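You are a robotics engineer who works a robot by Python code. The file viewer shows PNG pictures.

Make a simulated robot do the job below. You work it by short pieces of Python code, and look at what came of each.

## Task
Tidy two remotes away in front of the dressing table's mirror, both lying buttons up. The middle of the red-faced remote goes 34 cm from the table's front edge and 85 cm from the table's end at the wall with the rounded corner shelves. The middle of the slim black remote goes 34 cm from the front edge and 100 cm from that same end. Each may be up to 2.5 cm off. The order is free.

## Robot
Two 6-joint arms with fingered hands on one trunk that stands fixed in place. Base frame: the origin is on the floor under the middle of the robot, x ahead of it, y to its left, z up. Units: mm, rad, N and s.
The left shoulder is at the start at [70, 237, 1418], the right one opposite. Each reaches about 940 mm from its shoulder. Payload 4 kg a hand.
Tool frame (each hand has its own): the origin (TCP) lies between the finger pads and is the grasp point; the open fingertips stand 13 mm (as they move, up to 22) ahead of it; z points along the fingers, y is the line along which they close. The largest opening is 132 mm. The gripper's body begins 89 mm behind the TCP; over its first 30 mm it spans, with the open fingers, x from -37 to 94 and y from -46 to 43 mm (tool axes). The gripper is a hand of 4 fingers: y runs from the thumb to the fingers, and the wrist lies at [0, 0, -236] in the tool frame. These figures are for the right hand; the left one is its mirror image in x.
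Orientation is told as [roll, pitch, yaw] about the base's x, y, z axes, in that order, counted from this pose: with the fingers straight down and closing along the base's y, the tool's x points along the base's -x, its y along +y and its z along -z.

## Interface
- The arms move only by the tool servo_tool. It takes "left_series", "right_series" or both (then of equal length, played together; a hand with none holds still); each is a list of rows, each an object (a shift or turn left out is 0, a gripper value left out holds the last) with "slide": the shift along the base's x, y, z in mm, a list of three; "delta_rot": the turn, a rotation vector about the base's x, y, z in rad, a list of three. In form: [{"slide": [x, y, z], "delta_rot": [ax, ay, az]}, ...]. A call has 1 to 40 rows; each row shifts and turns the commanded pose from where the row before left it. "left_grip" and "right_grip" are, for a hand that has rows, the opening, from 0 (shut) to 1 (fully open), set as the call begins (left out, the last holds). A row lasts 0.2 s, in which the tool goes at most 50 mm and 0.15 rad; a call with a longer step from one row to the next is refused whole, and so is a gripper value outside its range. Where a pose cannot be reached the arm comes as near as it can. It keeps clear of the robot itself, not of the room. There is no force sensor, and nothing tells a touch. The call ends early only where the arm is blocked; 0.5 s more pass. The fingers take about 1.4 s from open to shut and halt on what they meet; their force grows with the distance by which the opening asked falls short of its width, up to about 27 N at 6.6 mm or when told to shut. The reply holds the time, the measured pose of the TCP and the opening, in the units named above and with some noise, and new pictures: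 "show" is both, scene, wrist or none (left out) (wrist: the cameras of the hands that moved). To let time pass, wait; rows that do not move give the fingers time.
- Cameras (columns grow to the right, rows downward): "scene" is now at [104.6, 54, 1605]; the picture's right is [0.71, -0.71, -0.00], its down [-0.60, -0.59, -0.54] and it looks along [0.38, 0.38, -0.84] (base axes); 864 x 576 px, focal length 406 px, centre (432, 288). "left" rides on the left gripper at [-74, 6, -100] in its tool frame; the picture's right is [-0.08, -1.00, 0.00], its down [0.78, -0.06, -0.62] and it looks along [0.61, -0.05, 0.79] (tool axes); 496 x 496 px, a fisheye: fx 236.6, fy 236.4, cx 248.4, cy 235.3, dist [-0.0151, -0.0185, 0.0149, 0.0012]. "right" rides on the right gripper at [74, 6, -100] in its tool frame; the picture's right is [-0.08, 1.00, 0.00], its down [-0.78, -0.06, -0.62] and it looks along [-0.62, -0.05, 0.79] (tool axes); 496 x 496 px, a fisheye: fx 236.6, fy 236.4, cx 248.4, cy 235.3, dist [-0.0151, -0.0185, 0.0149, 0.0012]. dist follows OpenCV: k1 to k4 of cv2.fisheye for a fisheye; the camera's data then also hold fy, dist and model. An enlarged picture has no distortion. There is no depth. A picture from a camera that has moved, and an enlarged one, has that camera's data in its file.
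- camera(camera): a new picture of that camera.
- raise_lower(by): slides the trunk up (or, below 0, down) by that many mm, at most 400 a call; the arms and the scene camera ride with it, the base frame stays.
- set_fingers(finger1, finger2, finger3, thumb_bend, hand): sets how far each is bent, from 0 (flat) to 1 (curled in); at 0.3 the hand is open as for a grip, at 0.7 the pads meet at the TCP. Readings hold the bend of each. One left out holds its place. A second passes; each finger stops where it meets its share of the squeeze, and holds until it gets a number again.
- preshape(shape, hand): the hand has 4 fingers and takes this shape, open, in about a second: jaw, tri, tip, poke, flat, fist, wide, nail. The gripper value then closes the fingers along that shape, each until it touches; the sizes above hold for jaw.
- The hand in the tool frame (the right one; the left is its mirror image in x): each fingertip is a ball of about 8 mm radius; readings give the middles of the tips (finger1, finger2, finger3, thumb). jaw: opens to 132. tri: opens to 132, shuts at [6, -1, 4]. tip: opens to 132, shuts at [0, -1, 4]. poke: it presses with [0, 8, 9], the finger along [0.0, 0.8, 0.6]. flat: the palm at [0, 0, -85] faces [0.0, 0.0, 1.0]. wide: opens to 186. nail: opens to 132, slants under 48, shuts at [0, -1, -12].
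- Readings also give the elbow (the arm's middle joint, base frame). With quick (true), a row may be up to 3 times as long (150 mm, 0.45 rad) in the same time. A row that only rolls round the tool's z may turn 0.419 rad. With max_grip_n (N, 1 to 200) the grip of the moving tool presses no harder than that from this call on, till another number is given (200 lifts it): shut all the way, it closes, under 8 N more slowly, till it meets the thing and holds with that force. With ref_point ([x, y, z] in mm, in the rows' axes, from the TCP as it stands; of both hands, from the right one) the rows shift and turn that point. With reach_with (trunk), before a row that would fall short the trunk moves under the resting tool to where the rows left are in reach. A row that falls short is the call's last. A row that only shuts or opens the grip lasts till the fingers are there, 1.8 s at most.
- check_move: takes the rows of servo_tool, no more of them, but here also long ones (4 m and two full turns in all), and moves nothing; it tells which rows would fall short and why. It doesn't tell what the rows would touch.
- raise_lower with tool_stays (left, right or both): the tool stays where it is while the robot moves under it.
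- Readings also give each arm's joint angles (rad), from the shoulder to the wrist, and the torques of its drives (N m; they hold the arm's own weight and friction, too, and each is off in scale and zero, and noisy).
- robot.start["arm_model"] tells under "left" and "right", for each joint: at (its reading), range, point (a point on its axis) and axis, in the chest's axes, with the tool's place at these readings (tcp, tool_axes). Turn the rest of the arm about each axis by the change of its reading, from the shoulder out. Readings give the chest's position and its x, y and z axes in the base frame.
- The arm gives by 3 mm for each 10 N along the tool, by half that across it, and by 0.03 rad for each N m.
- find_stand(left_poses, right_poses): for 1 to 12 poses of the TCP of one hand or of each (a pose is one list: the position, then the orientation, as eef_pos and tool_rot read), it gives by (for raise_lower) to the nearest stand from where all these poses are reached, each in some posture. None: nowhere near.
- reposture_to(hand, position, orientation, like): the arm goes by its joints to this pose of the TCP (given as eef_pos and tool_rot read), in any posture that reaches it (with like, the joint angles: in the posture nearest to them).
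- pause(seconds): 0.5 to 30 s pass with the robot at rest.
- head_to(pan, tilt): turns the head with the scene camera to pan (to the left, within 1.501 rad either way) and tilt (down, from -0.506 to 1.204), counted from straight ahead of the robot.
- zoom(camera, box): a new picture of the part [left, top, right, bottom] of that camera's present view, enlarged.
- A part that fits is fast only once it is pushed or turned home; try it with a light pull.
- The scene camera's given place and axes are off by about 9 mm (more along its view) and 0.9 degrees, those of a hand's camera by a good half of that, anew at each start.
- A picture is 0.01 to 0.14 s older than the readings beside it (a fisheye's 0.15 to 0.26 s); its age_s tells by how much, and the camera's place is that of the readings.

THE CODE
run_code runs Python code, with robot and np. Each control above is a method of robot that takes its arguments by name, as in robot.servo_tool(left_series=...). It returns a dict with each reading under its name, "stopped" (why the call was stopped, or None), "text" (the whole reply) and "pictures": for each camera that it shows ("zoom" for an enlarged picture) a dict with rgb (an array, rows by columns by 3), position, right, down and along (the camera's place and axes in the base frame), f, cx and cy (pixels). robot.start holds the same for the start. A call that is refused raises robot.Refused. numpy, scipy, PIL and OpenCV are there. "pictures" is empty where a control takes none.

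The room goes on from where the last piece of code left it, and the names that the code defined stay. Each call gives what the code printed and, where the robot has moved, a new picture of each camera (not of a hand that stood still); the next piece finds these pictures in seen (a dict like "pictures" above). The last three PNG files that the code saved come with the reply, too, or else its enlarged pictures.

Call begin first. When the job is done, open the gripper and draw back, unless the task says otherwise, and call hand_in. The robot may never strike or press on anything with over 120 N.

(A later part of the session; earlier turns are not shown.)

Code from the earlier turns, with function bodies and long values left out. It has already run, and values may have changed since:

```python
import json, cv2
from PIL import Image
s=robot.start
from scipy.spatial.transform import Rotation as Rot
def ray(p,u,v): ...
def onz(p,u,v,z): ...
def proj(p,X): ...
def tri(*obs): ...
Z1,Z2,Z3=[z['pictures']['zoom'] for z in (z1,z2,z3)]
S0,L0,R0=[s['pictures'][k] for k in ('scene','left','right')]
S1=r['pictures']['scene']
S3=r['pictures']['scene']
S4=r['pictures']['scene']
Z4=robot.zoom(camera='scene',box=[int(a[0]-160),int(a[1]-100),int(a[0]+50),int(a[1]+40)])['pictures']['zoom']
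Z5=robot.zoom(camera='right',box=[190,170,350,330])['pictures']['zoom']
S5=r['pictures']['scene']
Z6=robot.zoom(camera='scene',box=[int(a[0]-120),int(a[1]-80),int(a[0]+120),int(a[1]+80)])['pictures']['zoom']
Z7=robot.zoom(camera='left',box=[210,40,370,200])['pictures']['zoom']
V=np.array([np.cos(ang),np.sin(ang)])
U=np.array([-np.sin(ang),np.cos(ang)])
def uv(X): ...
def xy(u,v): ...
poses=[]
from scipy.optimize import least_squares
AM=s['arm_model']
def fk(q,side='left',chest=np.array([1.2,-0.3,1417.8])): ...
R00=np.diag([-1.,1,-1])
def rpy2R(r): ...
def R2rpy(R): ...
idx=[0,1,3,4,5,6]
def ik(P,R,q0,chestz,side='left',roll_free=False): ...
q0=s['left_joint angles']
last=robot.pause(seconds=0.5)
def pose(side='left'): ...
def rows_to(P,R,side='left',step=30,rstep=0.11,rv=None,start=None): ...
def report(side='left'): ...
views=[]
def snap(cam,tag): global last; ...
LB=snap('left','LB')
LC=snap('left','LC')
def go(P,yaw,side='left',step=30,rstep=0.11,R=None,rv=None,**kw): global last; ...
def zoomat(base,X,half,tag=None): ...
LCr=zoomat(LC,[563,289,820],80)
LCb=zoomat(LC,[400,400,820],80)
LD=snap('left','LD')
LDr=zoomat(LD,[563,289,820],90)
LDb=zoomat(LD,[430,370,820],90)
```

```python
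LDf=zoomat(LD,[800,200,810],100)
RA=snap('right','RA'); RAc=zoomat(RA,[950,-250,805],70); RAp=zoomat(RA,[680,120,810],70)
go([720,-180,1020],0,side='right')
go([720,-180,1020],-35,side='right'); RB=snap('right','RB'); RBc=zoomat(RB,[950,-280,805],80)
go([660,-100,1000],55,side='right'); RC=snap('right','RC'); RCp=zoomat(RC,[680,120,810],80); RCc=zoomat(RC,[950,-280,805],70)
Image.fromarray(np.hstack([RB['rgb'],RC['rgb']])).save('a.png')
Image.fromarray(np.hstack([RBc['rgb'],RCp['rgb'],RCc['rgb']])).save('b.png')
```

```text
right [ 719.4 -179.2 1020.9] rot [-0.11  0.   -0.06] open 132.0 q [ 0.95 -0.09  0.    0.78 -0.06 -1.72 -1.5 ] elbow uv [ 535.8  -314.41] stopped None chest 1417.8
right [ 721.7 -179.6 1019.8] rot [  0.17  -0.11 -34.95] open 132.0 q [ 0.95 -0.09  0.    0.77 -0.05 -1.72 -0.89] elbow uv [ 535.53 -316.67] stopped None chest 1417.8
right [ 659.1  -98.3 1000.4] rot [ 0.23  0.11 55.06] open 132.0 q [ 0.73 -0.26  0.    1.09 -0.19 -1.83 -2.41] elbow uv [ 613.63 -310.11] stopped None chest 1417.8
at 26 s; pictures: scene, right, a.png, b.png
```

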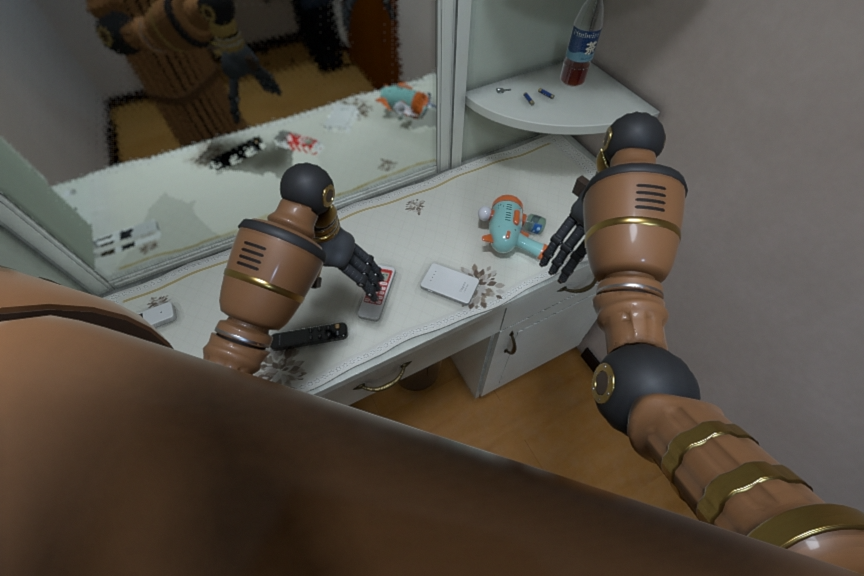

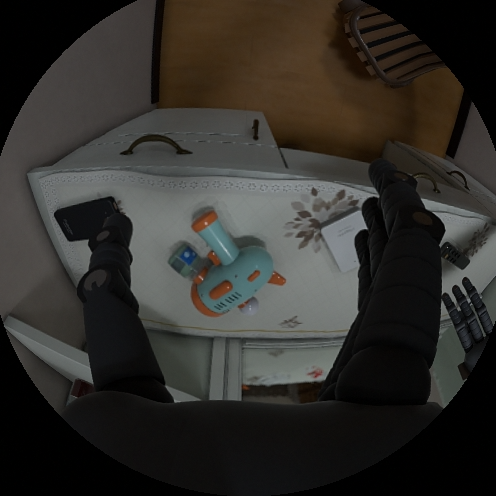

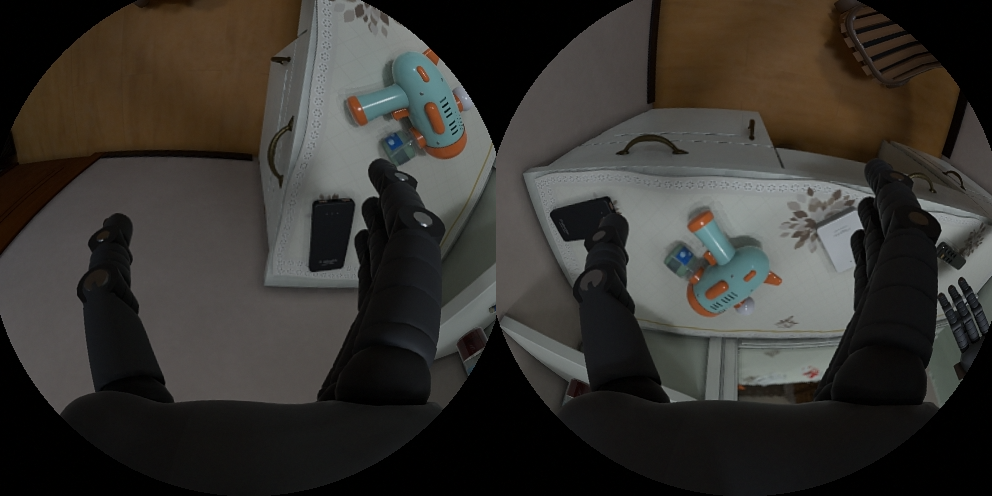

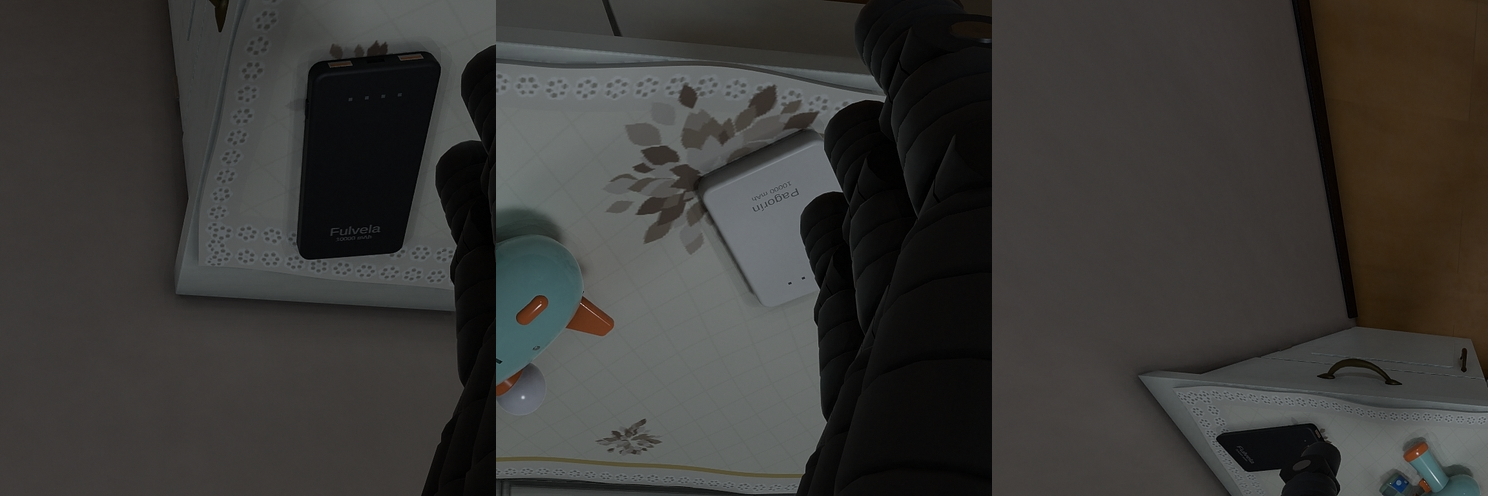

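```python
go([690,-237,1060],0,side='right')
def ortho(p,c,half,res=0.5,ang_=0):
    hx,hy=(half,half) if np.isscalar(half) else half
    a=np.arange(-hx,hx+1e-6,res); b=np.arange(-hy,hy+1e-6,res)
    A,B=np.meshgrid(a,b)
    ex=np.array([-U[0],-U[1],0]); ey=np.array([-V[0],-V[1],0])
    X=np.array(c)+A.reshape(-1,1)*ex+B.reshape(-1,1)*ey
    px=proj(p,X).astype(np.float32).reshape(A.shape+(2,))
    im=cv2.remap(p['rgb'],px[...,0]-0.5,px[...,1]-0.5,cv2.INTER_CUBIC,borderValue=(0,0,0))
    return im
for p,c in [(Z1,'scene'),(Z2,'scene'),(Z4,'scene'),(Z6,'scene'),(S0,'scene'),(S1,'scene'),(S3,'scene'),(S4,'scene'),(S5,'scene'),(Z3,'left'),(Z7,'left'),(L0,'left'),(Z5,'right'),(R0,'right')]: p['cam']=c
allv=dict(Z1=Z1,Z2=Z2,Z4=Z4,Z6=Z6,S4=S4,S1=S1,S3=S3,Z3=Z3,Z7=Z7,LB=LB,LCr=LCr,LCb=LCb,LDr=LDr,LDb=LDb,LDf=LDf,Z5=Z5,RAc=RAc,RAp=RAp,RBc=RBc,RB=RB,RCp=RCp,RCc=RCc)
LM=dict(red=[566,289,823],blk=[440,350,822],flL=[*onz(Z6,212,490,805)[:2],805],flB=[*onz(Z1,566,112,805)[:2],805],flR=[*onz(Z1,715,455,805)[:2],805],pag=[*onz(Z1,620,427,820)[:2],820],ful=[*onz(Z4,445,390,820)[:2],820],led=[*onz(Z4,365,495,820)[:2],820],lace=[*onz(Z4,570,440,805)[:2],805])
rowsim=[]
for k,X in LM.items():
    ims=[]
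    for n,p in allv.items():
        a=proj(p,X)[0]; H,W=p['rgb'].shape[:2]
        if (np.array(X)-p['position'])@p['along']>0 and 5<a[0]<W-5 and 5<a[1]<H-5:
            im=ortho(p,X,45,0.75).copy(); im=np.clip(im*(110/max(im.mean(),30)),0,255).astype(np.uint8)
            cv2.putText(im,k+':'+n,(2,12),0,0.4,(255,255,0),1); cv2.drawMarker(im,(60,60),(0,255,0),0,8); ims.append(im)
    rowsim.append(ims)
n=max(len(r) for r in rowsim)
Image.fromarray(np.vstack([np.hstack(r+[np.zeros_like(r[0])]*(n-len(r))) for r in rowsim])).save('a.png')
```

```text
right [ 689.4 -236.8 1061. ] rot [ 0.    0.17 -0.17] open 132.0 q [ 0.85  0.    0.    1.09  0.   -1.94 -1.57] elbow uv [ 521.84 -349.13] stopped None chest 1417.8
at 28 s; pictures: scene, right, a.png
```

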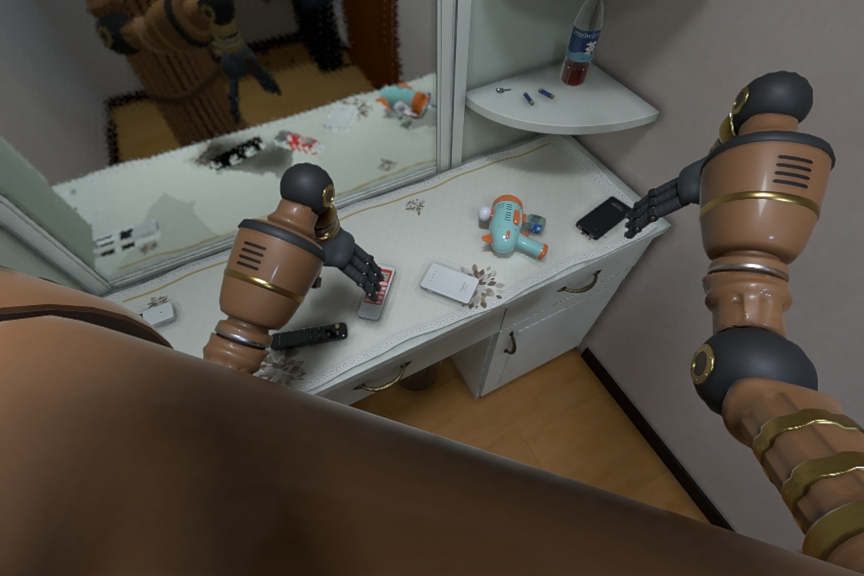

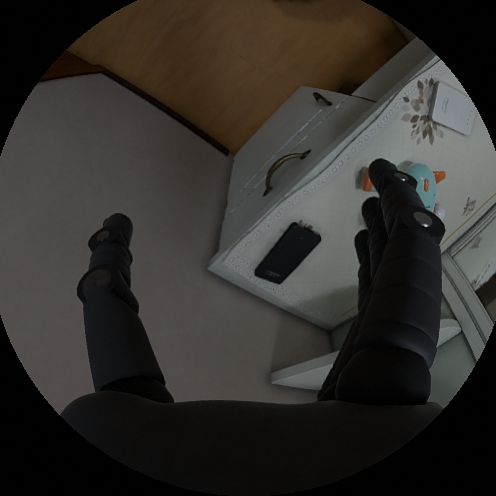

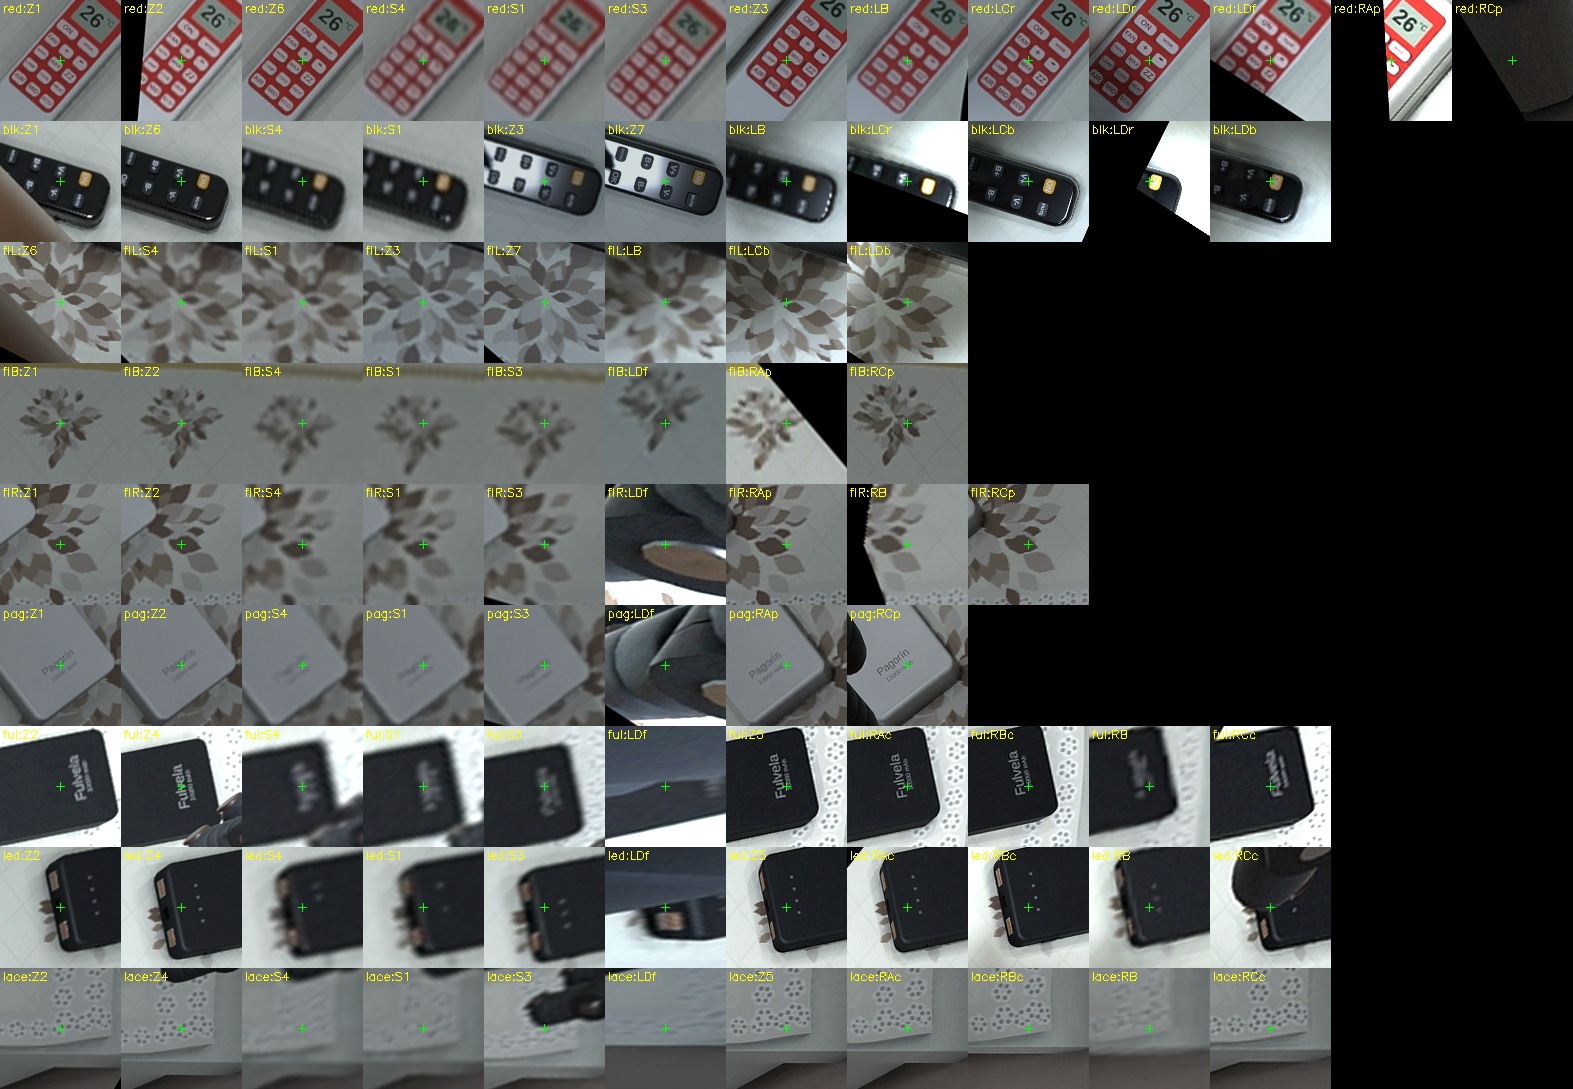

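```python
use=dict(red=('Z6',['Z1','S4','S1','S3','Z3','LB','LCr','LDr','LDf'],20),
 blk=('Z6',['Z1','S4','S1','LB','LCb','LDb'],17),
 flL=('Z7',['Z6','S4','S1','Z3','LB','LCb','LDb'],20),
 flB=('Z1',['Z2','S4','S1','S3','LDf','RAp','RCp'],24),
 flR=('Z1',['Z2','S4','S1','S3','RAp','RCp'],20),
 pag=('Z1',['Z2','RAp','RCp'],16),
 ful=('Z4',['Z2','Z5','RAc','RBc','RCc'],16),
 led=('Z4',['Z2','Z5','RAc','RBc'],20))
ex=np.array([-U[0],-U[1],0]); ey=np.array([-V[0],-V[1],0])
def g(im):
    a=cv2.cvtColor(im,cv2.COLOR_RGB2GRAY).astype(np.float32); a=np.log(a+10)
    return cv2.GaussianBlur(a,(0,0),1.5)-cv2.GaussianBlur(a,(0,0),12)
OBS=[]
for k,(ref,others,h) in use.items():
    X=np.array(LM[k],float); res=.5
    big=g(ortho(allv[ref],X,h+24,res)); m=int(24/res); T=big[m:-m,m:-m]
    OBS.append((k,ref,proj(allv[ref],X)[0]))
    out=[]
    for n in others:
        I=g(ortho(allv[n],X,h+24,res)); r=cv2.matchTemplate(I,T,cv2.TM_CCOEFF_NORMED)
        _,mx,_,loc=cv2.minMaxLoc(r); d=(np.array(loc)-m)*res
        out.append((n,round(mx,2),d.tolist()))
        if mx>0.5: OBS.append((k,n,proj(allv[n],X+d[0]*ex+d[1]*ey)[0]))
    print(k,out)
OBS+= [('corner','Z4',np.array([648,416.])),('corner','Z5',np.array([64,239.])),('corner','RBc',np.array([176,291.])),('corner','RCc',np.array([146,375.]))]
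LM['corner']=[979,-357,803]
grp=dict(Z1='s0',Z2='s0',Z4='s4',S4='s4',Z6='s5',S1='s1',S3='s3',Z3='l0',Z7='l0',LB='lb',LCr='lc',LCb='lc',LDr='ld',LDb='ld',LDf='ld',Z5='r0',RAc='r0',RAp='r0',RBc='rb',RB='rb',RCp='rc',RCc='rc')
def corr(p,m):
    Rm=np.array([p['right'],p['down'],p['along']]).T
    Rm=Rot.from_matrix(Rm).as_matrix()
    R2=Rm@Rot.from_rotvec(m[3:]).as_matrix()
    q=dict(p); q['position']=np.array(p['position'])+Rm@m[:3]; q['right'],q['down'],q['along']=R2.T
    return q
cams=['scene','left','right']
def bundle():
    G=sorted(set(grp.values())); K=list(LM)
    def unpack(x):
        M={c:x[6*i:6*i+6] for i,c in enumerate(cams)}; o=18
        D={c:x[o+6*i:o+6*i+6] for i,c in enumerate(G)}; o+=6*len(G)
        P={c:x[o+3*i:o+3*i+3] for i,c in enumerate(K)}
        return M,D,P
    def f(x):
        M,D,P=unpack(x); r=[]
        cc={n:corr(p,M[p['cam']]+D[grp[n]]) for n,p in allv.items()}
        for k,n,px in OBS:
            o,d=ray(cc[n],*px); w=P[k]-o; r+=list(np.cross(d,w)/(1.5 if k=='corner' else 0.6))
        for c in cams:
            sc=1 if c=='scene' else .6
            r+=list(M[c][:3]/(6*sc))+list(M[c][3:]/(0.01*sc))
        for c in G: r+=list(D[c][:3]/.5)+list(D[c][3:]/.002)
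        zs=np.array([P[k][2] for k in K if k.startswith('fl')]); r+=list((zs-zs.mean())/.3); r.append((P['corner'][2]-zs.mean()+1.5)/1.5)
        return np.array(r)
    x0=np.r_[np.zeros(18+6*len(G)),np.concatenate([LM[k] for k in K])]
    o=least_squares(f,x0,loss='soft_l1',x_scale='jac')
    M,D,P=unpack(o.x); cov=np.linalg.inv(o.jac.T@o.jac); _,_,SP=unpack(np.sqrt(np.diag(cov)))
    print('cost',o.cost,len(o.fun),'max',np.abs(o.fun).max())
    for c in cams: print(c,M[c][:3],np.degrees(M[c][3:]))
    for k in K: print(k,P[k],SP[k])
    return M,D,P
M,D,PP=bundle()
```

```text
red [('Z1', 0.99, [2.5, -2.0]), ('S4', 0.93, [-3.0, 0.5]), ('S1', 0.93, [-2.0, 1.0]), ('S3', 0.94, [-3.5, 3.5]), ('Z3', 0.86, [13.5, -7.5]), ('LB', 0.9, [5.0, -3.0]), ('LCr', 0.88, [4.5, -1.0]), ('LDr', 0.85, [-5.5, -4.0]), ('LDf', 0.83, [-6.0, -4.5])]
blk [('Z1', 0.99, [2.0, -1.5]), ('S4', 0.95, [-3.5, 0.5]), ('S1', 0.93, [-2.0, 1.0]), ('LB', 0.78, [-19.0, -4.5]), ('LCb', 0.79, [-1.5, 3.5]), ('LDb', 0.82, [-12.5, 0.5])]
flL [('Z6', 0.93, [-2.5, 2.0]), ('S4', 0.95, [-6.0, 1.5]), ('S1', 0.94, [-4.5, 2.0]), ('Z3', 0.99, [0.0, 0.0]), ('LB', 0.96, [-5.5, 5.0]), ('LCb', 0.99, [-7.5, 7.5]), ('LDb', 0.98, [-22.0, 5.5])]
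flB [('Z2', 0.99, [0.0, 0.0]), ('S4', 0.89, [-6.5, 5.5]), ('S1', 0.88, [-5.5, 5.5]), ('S3', 0.89, [-6.0, 7.5]), ('LDf', 0.89, [-4.5, -14.5]), ('RAp', 0.53, [-15.5, 1.5]), ('RCp', 0.99, [-10.0, -3.0])]
flR [('Z2', 1.0, [0.0, 0.0]), ('S4', 0.94, [-7.0, 4.0]), ('S1', 0.94, [-5.5, 3.5]), ('S3', 0.97, [-7.5, 7.0]), ('RAp', 0.97, [-13.5, 1.5]), ('RCp', 0.98, [-8.0, -0.5])]
pag [('Z2', 0.98, [0.0, 0.0]), ('RAp', 0.97, [-14.0, 2.0]), ('RCp', 0.83, [-9.0, 0.0])]
ful [('Z2', 0.97, [13.5, -6.5]), ('Z5', 0.96, [-6.5, -8.0]), ('RAc', 0.96, [-6.0, -8.0]), ('RBc', 0.95, [-8.0, -10.5]), ('RCc', 0.95, [3.0, -10.0])]
led [('Z2', 0.93, [10.0, -5.5]), ('Z5', 0.45, [-0.5, -5.0]), ('RAc', 0.46, [-0.5, -5.0]), ('RBc', 0.72, [-6.5, -9.0])]
Traceback (most recent call last):
  File "code12", line 61, in <module>
    M,D,PP=bundle()
           ~~~~~~^^
  File "code12", line 56, in bundle
    M,D,P=unpack(o.x); cov=np.linalg.inv(o.jac.T@o.jac); _,_,SP=unpack(np.sqrt(np.diag(cov)))
                           ~~~~~~~~~~~~~^^^^^^^^^^^^^^^
numpy.linalg.LinAlgError: Singular matrix
at 28 s; pictures: none, as the robot has not moved
```

```python
LM.pop('lace'); OBS=[o for o in OBS if (o[0],o[1])!=('blk','LB')]
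M,D,PP=bundle()
cc={n:corr(p,M[p['cam']]+D[grp[n]]) for n,p in allv.items()}
for k,n,px in OBS:
    o,d=ray(cc[n],*px); e=np.linalg.norm(np.cross(d,PP[k]-o))
    if e>1: print(k,n,round(e,1))
```

```text
cost 11.780895135383933 262 max 3.0632924534414387
scene [2.04 3.21 2.98] [ 0.48 -0.58 -0.16]
left [-1.29  0.73 11.03] [-0.22 -0.49  0.13]
right [2.23 5.69 1.96] [-0.01  0.01  0.13]
red [564.17 295.31 829.53] [0.81 0.58 3.43]
blk [438.43 354.73 828.57] [0.63 0.72 3.55]
flL [322.91 417.31 809.9 ] [0.7  0.75 3.36]
flB [853.74 302.76 809.98] [1.36 0.96 3.38]
flR [667.99  53.58 809.85] [0.85 0.85 3.35]
pag [630.09 109.84 825.48] [0.87 0.87 3.37]
ful [ 992.41 -207.3   826.85] [3.07 1.56 4.16]
led [ 902.39 -144.75  815.27] [3.84 1.22 4.88]
corner [ 984.85 -349.76  808.26] [2.64 2.18 3.64]
corner RBc 1.5
at 28 s; pictures: none, as the robot has not moved
```

```python
def tilt(yaw,rv): return Rot.from_rotvec(np.radians(rv)).as_matrix()@rpy2R([0,0,np.radians(yaw)])
go([520,340,960],None,R=tilt(-172,[-25,-10,0])); LE=snap('left','LE'); LEr=zoomat(LE,PP['red'],70); LEb=zoomat(LE,PP['blk'],70)
go([540,330,980],None,R=tilt(-100,[0,-15,0]))
go([560,330,990],None,R=tilt(-10,[0,-35,0])); LF=snap('left','LF'); LFr=zoomat(LF,PP['red'],70); LFb=zoomat(LF,PP['blk'],70); LFf=zoomat(LF,PP['flR'],70); LFl=zoomat(LF,PP['flL'],70)
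p,Rc=pose()
im=cv2.resize(LF['rgb'],None,fx=3,fy=3,interpolation=cv2.INTER_CUBIC); im=np.clip(im.astype(float)*1.6,0,255).astype(np.uint8)
for cam,col in ((LF,(255,0,0)),(corr(LF,M['left']),(0,255,0))):
    for t in last['left_fingertips']:
        X=p+Rc@np.array(t); a=proj(cam,X)[0]*3; r=8/np.linalg.norm(X-cam['position'])*236*3
        cv2.circle(im,tuple(int(v) for v in a),int(r),col,1)
Image.fromarray(im[350:950]).save('a.png')
Image.fromarray(np.hstack([LE['rgb'],LF['rgb']])).save('b.png')
```

```text
left [518.3 339.2 960.3] rot [  26.18    6.07 -170.63] open 132.0 q [ 0.13  0.6   0.    1.66  1.03 -1.57 -1.34] elbow uv [1157.9   -27.24] stopped None chest 1417.8
left [540.2 329.2 980.5] rot [ 15.07   2.52 -99.18] open 132.0 q [ 0.16  0.33  0.    1.86  0.33 -1.74 -0.07] elbow uv [1085.61  -75.42] stopped None chest 1418.5
left [559.7 333.5 989.4] rot [  7.22 -34.26 -12.89] open 132.0 q [-0.01  0.39  0.    1.98  0.33 -1.33  1.55] elbow uv [1143.06  -95.7 ] stopped None chest 1418.5
at 37 s; pictures: scene, left, a.png, b.png
```

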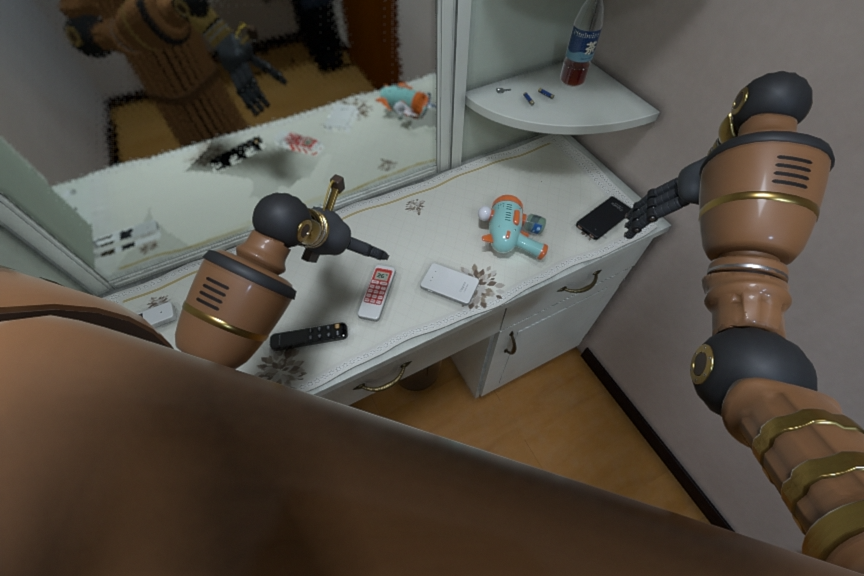

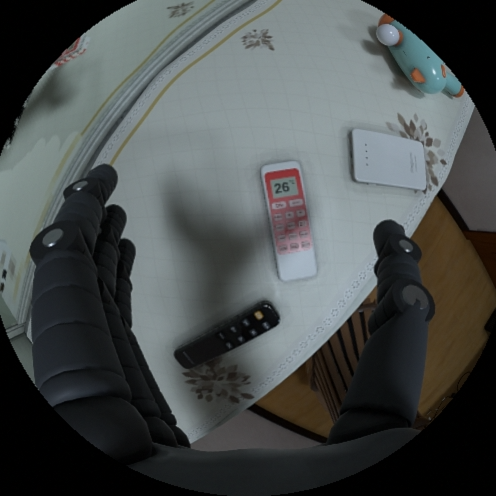

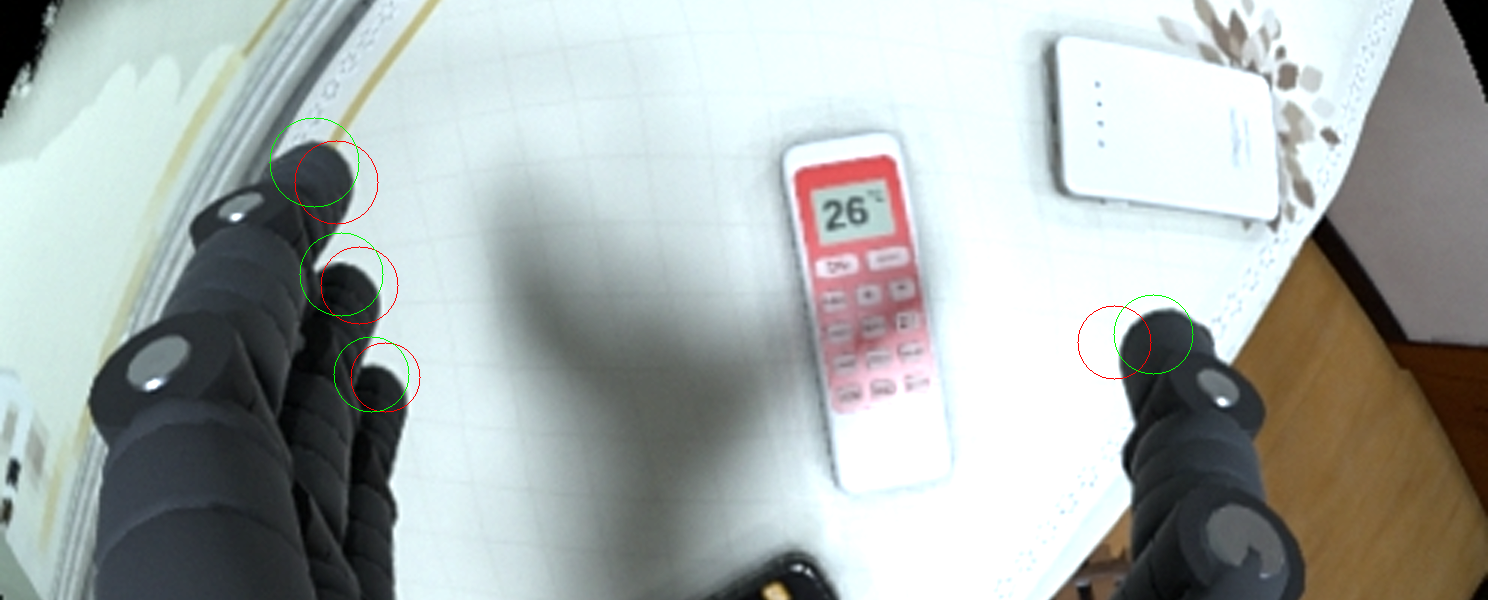

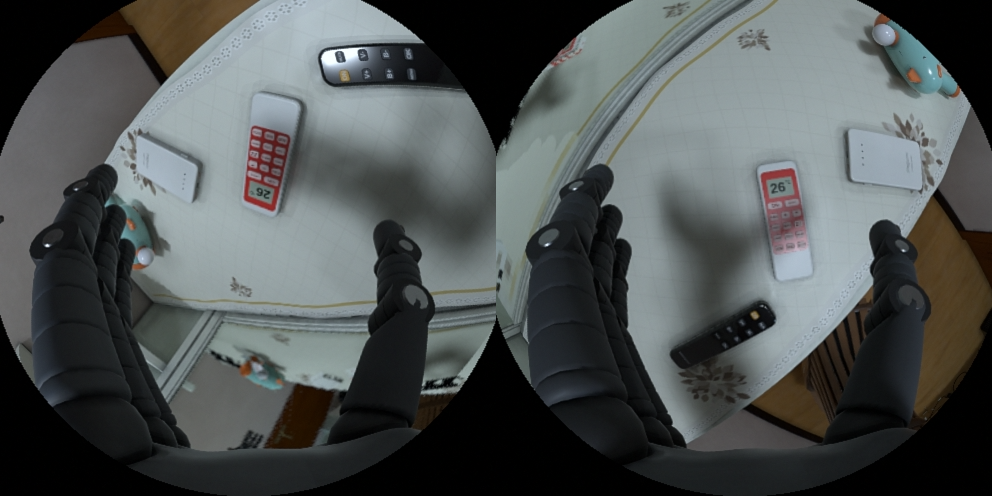

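```python
new=dict(LE=LE,LEr=LEr,LEb=LEb,LF=LF,LFr=LFr,LFb=LFb,LFf=LFf,LFl=LFl)
allv.update(new); grp.update({k:k[:2].lower() for k in new})
add=dict(red=['LEr','LFr'],blk=['LEb','LFb'],flL=['LFl'],flB=['LE','LF'],flR=['LFf'],pag=['LFf'])
for k,ns in add.items():
    ref,_,h=use[k]; X=PP[k]; res=.5
    big=g(ortho(cc[ref],X,h+12,res)); m=int(12/res); T=big[m:-m,m:-m]
    for n in ns:
        c=corr(allv[n],M['left']); I=g(ortho(c,X,h+12,res)); r=cv2.matchTemplate(I,T,cv2.TM_CCOEFF_NORMED)
        _,mx,_,loc=cv2.minMaxLoc(r); d=(np.array(loc)-m)*res; print(k,n,round(mx,2),d)
        if mx>.6: OBS.append((k,n,proj(c,X+d[0]*ex+d[1]*ey)[0]))
M,D,PP=bundle()
cc={n:corr(p,M[p['cam']]+D[grp[n]]) for n,p in allv.items()}
for k,n,px in OBS:
    o,d=ray(cc[n],*px); e=np.linalg.norm(np.cross(d,PP[k]-o))
    if e>1: print(k,n,round(e,1))
```

```text
red LEr 0.96 [-4.5  0. ]
red LFr 0.56 [-3.  4.]
blk LEb 0.43 [-11.5  -5. ]
blk LFb 0.8 [-2.5  4.5]
flL LFl 0.99 [-2.   4.5]
flB LE 0.81 [-4.5  2. ]
flB LF 0.96 [-5.5  4. ]
flR LFf 0.83 [-4.5  2. ]
pag LFf 0.97 [-4.5  3. ]
cost 17.060177015341182 295 max 4.592239554667441
scene [2.76 5.98 7.88] [ 0.35 -0.62 -0.18]
left [-2.65 -4.05 16.53] [-0.31 -0.24  0.33]
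right [2.09 1.35 7.21] [0.01 0.03 0.09]
red [563.88 295.11 822.23] [0.68 0.45 1.71]
blk [437.98 354.39 821.72] [0.54 0.55 1.89]
flL [322.4  417.18 802.93] [0.64 0.62 1.7 ]
flB [852.86 302.49 803.01] [1.24 0.75 1.72]
flR [667.6   53.23 802.97] [0.78 0.76 1.71]
pag [629.43 109.42 818.77] [0.76 0.74 1.75]
ful [ 991.81 -207.27  820.05] [3.   1.49 3.  ]
led [ 901.48 -144.78  808.87] [3.74 1.17 4.18]
corner [ 984.53 -349.72  801.33] [2.58 2.12 2.22]
corner RBc 1.5
at 37 s; pictures: none, as the robot has not moved
```

```python
im=cv2.resize(LF['rgb'],None,fx=3,fy=3,interpolation=cv2.INTER_CUBIC); im=np.clip(im.astype(float)*1.6,0,255).astype(np.uint8)
p,Rc=pose(); cam=cc['LF']
for t in last['left_fingertips']:
    X=p+Rc@np.array(t); a=proj(cam,X)[0]*3; r=8/np.linalg.norm(X-cam['position'])*236*3
    cv2.circle(im,tuple(int(v) for v in a),int(r),(0,255,0),1)
Image.fromarray(im[400:850]).save('a.png')
C=PP['corner'][:2].copy()
def tmap(p,u0,u1,v0,v1,z,res=1.0,grid=50,gain=1.3):
    c=[*xy((u0+u1)/2,(v0+v1)/2),z]
    global ex,ey
    im=np.clip(ortho(p,c,((u1-u0)/2,(v1-v0)/2),res)*gain,0,255).astype(np.uint8).copy()
    for u in range(int(np.ceil(u0/grid))*grid,u1+1,grid):
        for v in range(int(np.ceil(v0/grid))*grid,v1+1,grid):
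            cv2.drawMarker(im,(int(round((u1-u)/res)),int(round((v1-v)/res))),(255,0,0),0,7)
        cv2.putText(im,str(u),(int((u1-u)/res)+2,10),0,0.35,(255,255,0),1)
    for v in range(int(np.ceil(v0/grid))*grid,v1+1,grid): cv2.putText(im,str(v),(0,int((v1-v)/res)-2),0,0.35,(255,255,0),1)
    return im
zt=801.5
ims=[tmap(cc[n],-50,1250,-40,80,zt,0.8) for n in ('Z1','Z2','Z6','S4','LB','LF','RB','RCp','LCb')]
Image.fromarray(np.vstack(ims)).save('b.png')
```

```text
at 37 s; pictures: a.png, b.png
```

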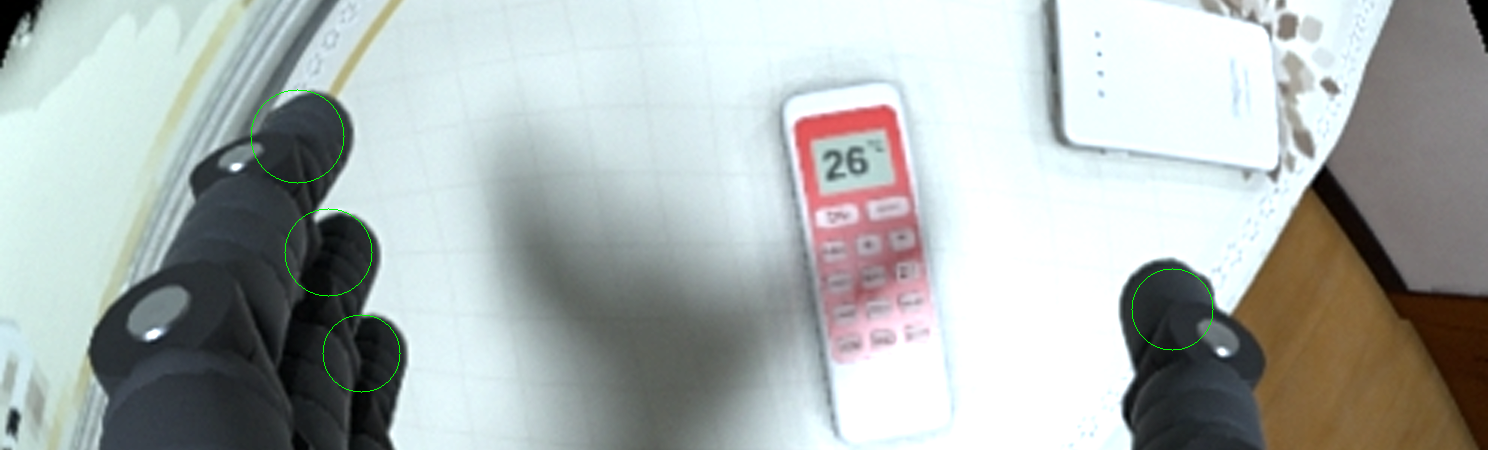

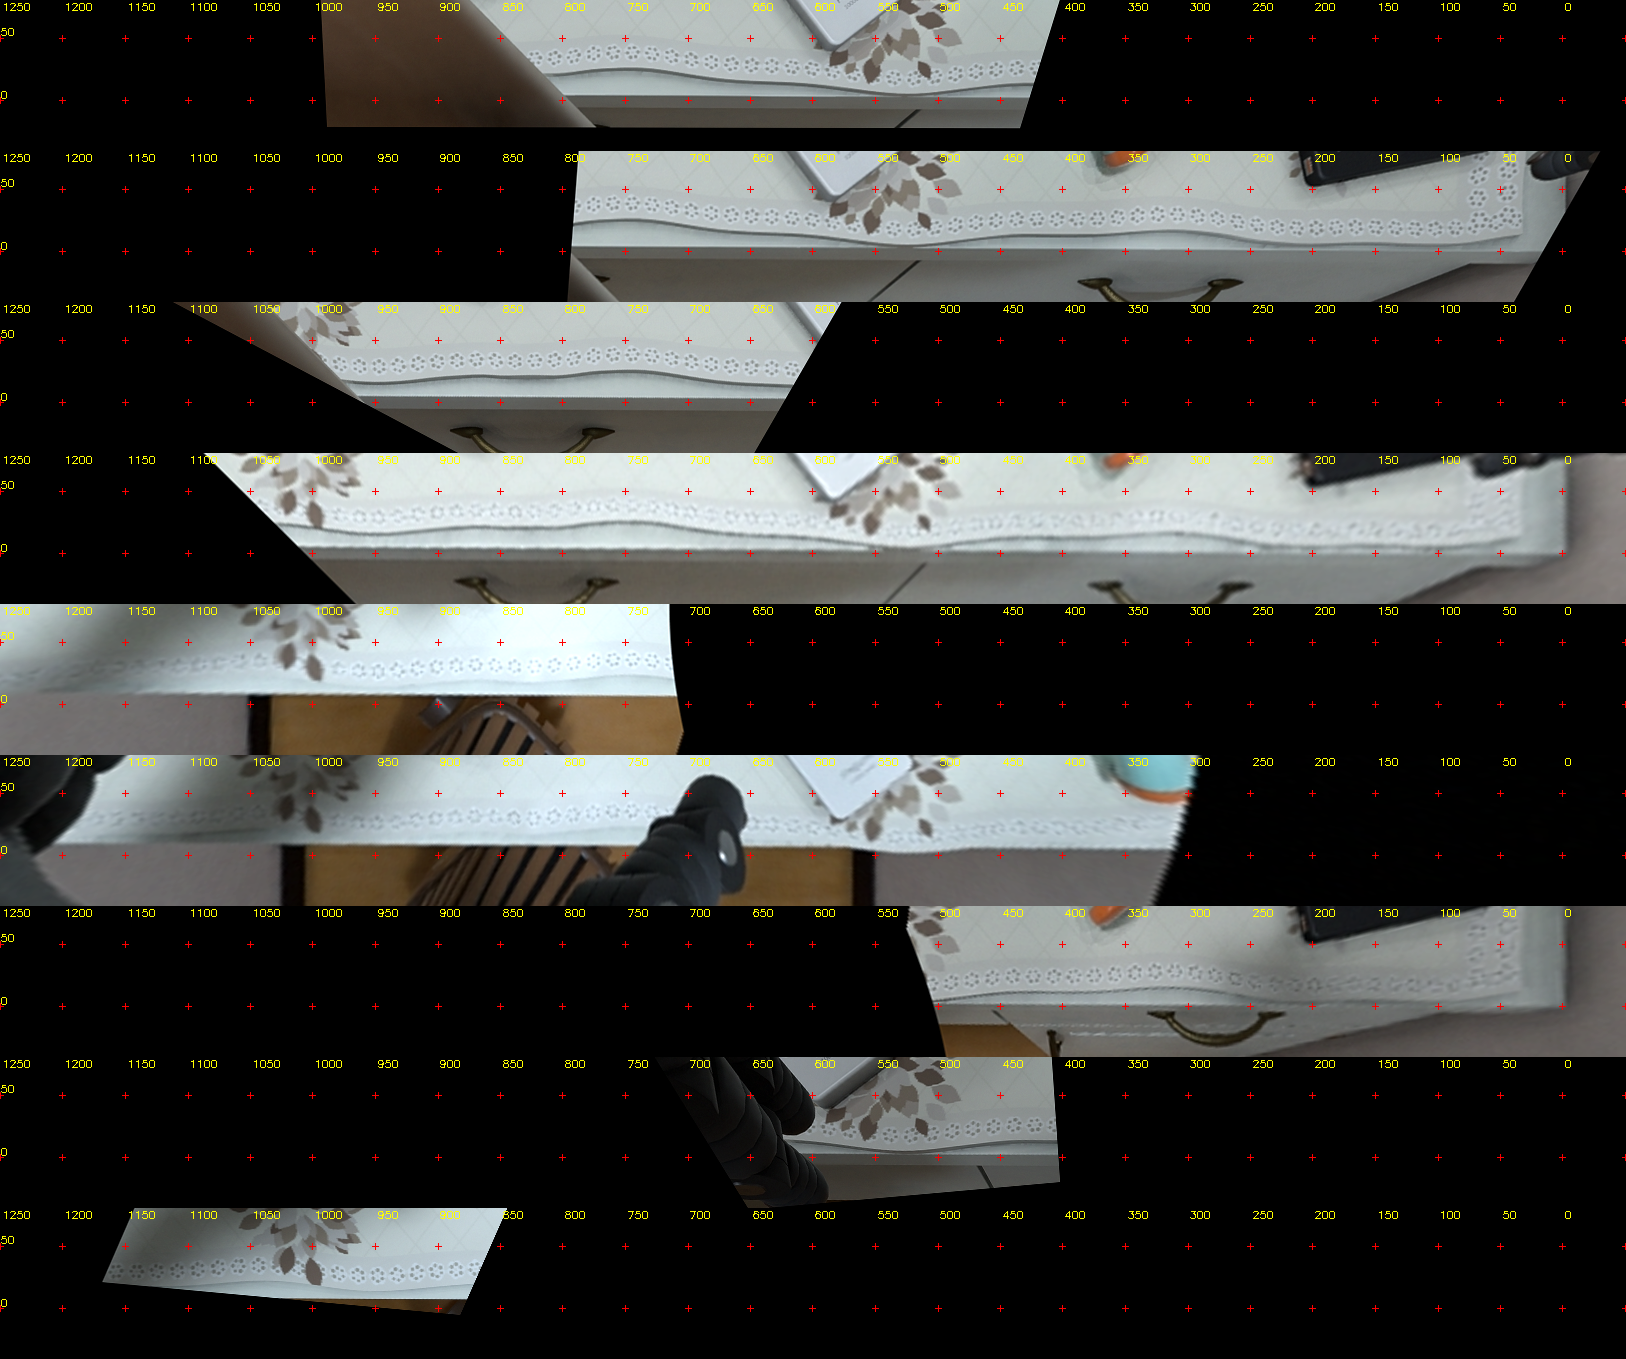

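```python
ang=np.radians(44.92); V=np.array([np.cos(ang),np.sin(ang)]); U=np.array([-np.sin(ang),np.cos(ang)]); C=np.array([985,-350.3])
ex=np.array([-U[0],-U[1],0]); ey=np.array([-V[0],-V[1],0])
print(xy(850,340),xy(1000,340))
def omap(p,c,angdeg,hx=100,hy=45,res=0.3,gain=1.5):
    a=np.arange(-hx,hx+1e-6,res); b=np.arange(-hy,hy+1e-6,res); A,B=np.meshgrid(a,b); t=np.radians(angdeg)
    e1=np.array([np.cos(t),np.sin(t),0]); e2=np.array([np.sin(t),-np.cos(t),0])
    px=proj(p,np.array(c)+A.reshape(-1,1)*e1+B.reshape(-1,1)*e2).astype(np.float32).reshape(A.shape+(2,))
    im=cv2.remap(p['rgb'],px[...,0]-.5,px[...,1]-.5,cv2.INTER_CUBIC); im=np.clip(im*gain,0,255).astype(np.uint8).copy()
    for x in range(-90,91,10):
        for y in range(-40,41,10):
            cv2.drawMarker(im,(int(round((x+hx)/res)),int(round((y+hy)/res))),(0,255,0) if x==0 or y==0 else (0,120,255),0,5)
    return im
Lc=[omap(cc[n],[563,293,820],4) for n in ('Z6','LCr','LDr','LFr')]
Rc_=[omap(cc[n],[414,393,819],-62.6) for n in ('Z6','LCb','Z7','LFb')]
Image.fromarray(np.hstack([np.vstack(Lc),np.vstack(Rc_)])).save('a.png')
Image.fromarray(np.vstack([tmap(cc[n],400,1400,0,500,803,0.9) for n in ('S3','LF')])).save('b.png')
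```

```text
[625.55 491.66] [519.63 597.87]
at 37 s; pictures: a.png, b.png
```

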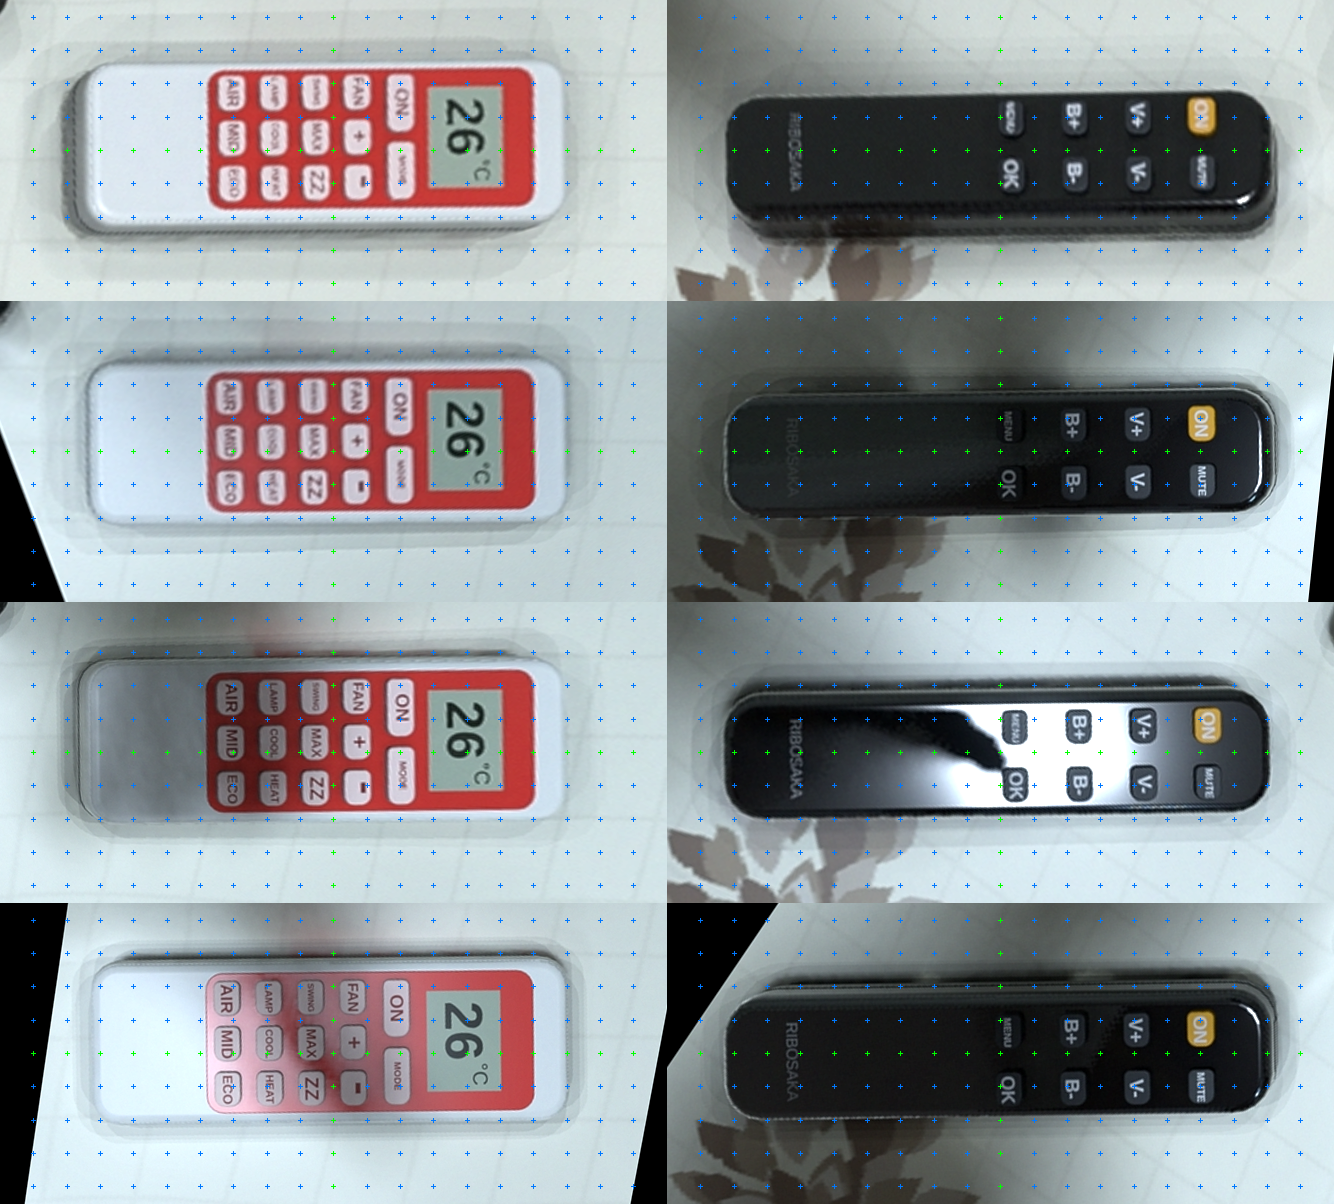

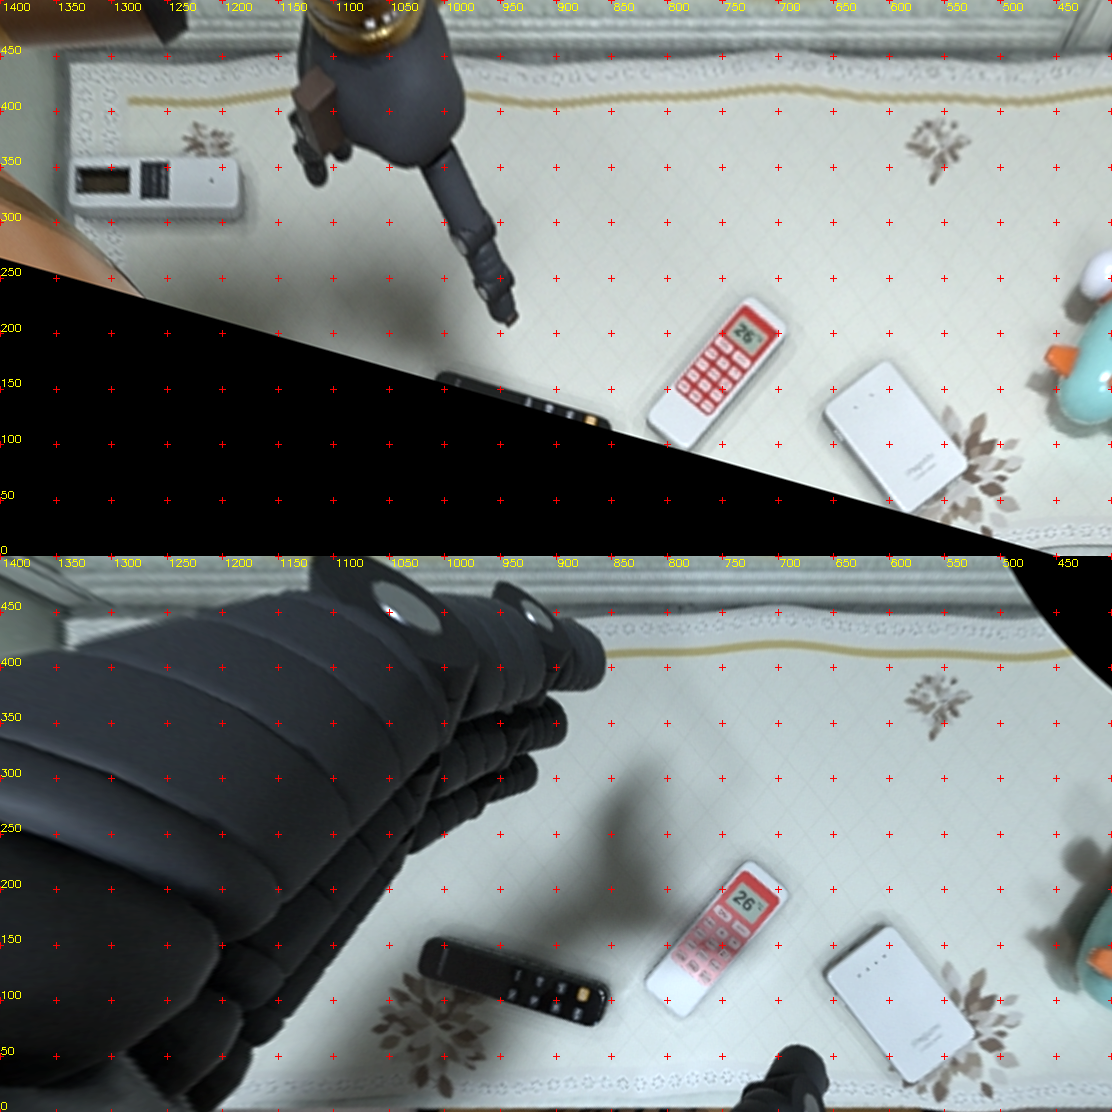

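```python
RED=np.array([560.8,295.9]); RA_=4.6; BLK=np.array([413.3,393.2]); BA_=-61.9
go([555,310,950],None,R=tilt(-90,[0,-10,0]))
go([*RED,900],RA_-180)
def grip(gv,n=5,**kw):
    global last
    last=robot.servo_tool(left_series=[{'slide':[0,0,0]}]*n,left_grip=gv,**kw)
    print('grip',gv,'open',last['left_opening'],'tips',np.array(last['left_fingertips']).tolist(),'bend',last['left_bend'],'pos',last['left_eef_pos'],last['stopped'])
for gv in (0.6,0.5,0.37,0.28,0.2,0.55): grip(gv)
LG=snap('left','LG')
r=robot.head_to(pan=0.4,tilt=0.95); SG=r['pictures']['scene']; SG=dict(SG,cam='scene')
SGz=zoomat(SG,[*RED,870],60)
```

```text
left [555.1 308.1 949.4] rot [ 10.03  -0.29 -90.01] open 132.0 q [ 0.24  0.21  0.    1.71  0.22 -1.77  0.03] elbow uv [1034.36  -98.6 ] stopped None chest 1418.5
left [560.5 295.  901.7] rot [   0.11    0.23 -175.21] open 132.0 q [ 0.34  0.14  0.    1.44  0.13 -1.78 -1.5 ] elbow uv [991.87 -96.92] stopped None chest 1418.5
grip 0.6 open 78.0 tips [[-22.7, 47.7, 5.4], [-0.3, 46.2, 5.3], [23.9, 47.4, 5.1], [-0.2, -48.7, 2.5]] bend [0.46, 0.46, 0.46, 0.47] pos [560.3, 295.2, 901.7] None
grip 0.5 open 65.4 tips [[-23.2, 41.1, 4.2], [-0.1, 40.6, 5.5], [22.8, 40.3, 5.6], [-0.4, -42.1, 3.6]] bend [0.5, 0.5, 0.5, 0.5] pos [560.3, 295.2, 901.7] None
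grip 0.37 open 48.4 tips [[-21.9, 31.8, 5.5], [-0.3, 32.0, 4.7], [22.6, 31.0, 5.2], [0.3, -32.6, 3.8]] bend [0.55, 0.55, 0.56, 0.56] pos [560.3, 295.2, 901.7] None
grip 0.28 open 37.0 tips [[-23.1, 27.5, 4.7], [-0.5, 26.7, 4.9], [23.1, 25.8, 5.1], [0.2, -27.4, 2.8]] bend [0.59, 0.59, 0.59, 0.58] pos [560.3, 295.2, 901.7] None
grip 0.2 open 25.8 tips [[-22.6, 20.9, 4.4], [-0.2, 20.8, 4.8], [23.3, 20.5, 4.8], [-0.9, -22.4, 4.5]] bend [0.62, 0.62, 0.62, 0.62] pos [560.3, 295.2, 901.7] None
grip 0.55 open 72.1 tips [[-22.9, 43.9, 5.1], [-0.6, 43.9, 6.0], [23.3, 43.9, 5.8], [0.4, -44.8, 3.8]] bend [0.48, 0.48, 0.48, 0.48] pos [560.3, 295.2, 901.7] None
at 55 s; pictures: scene, left, 095_zoom.png
```

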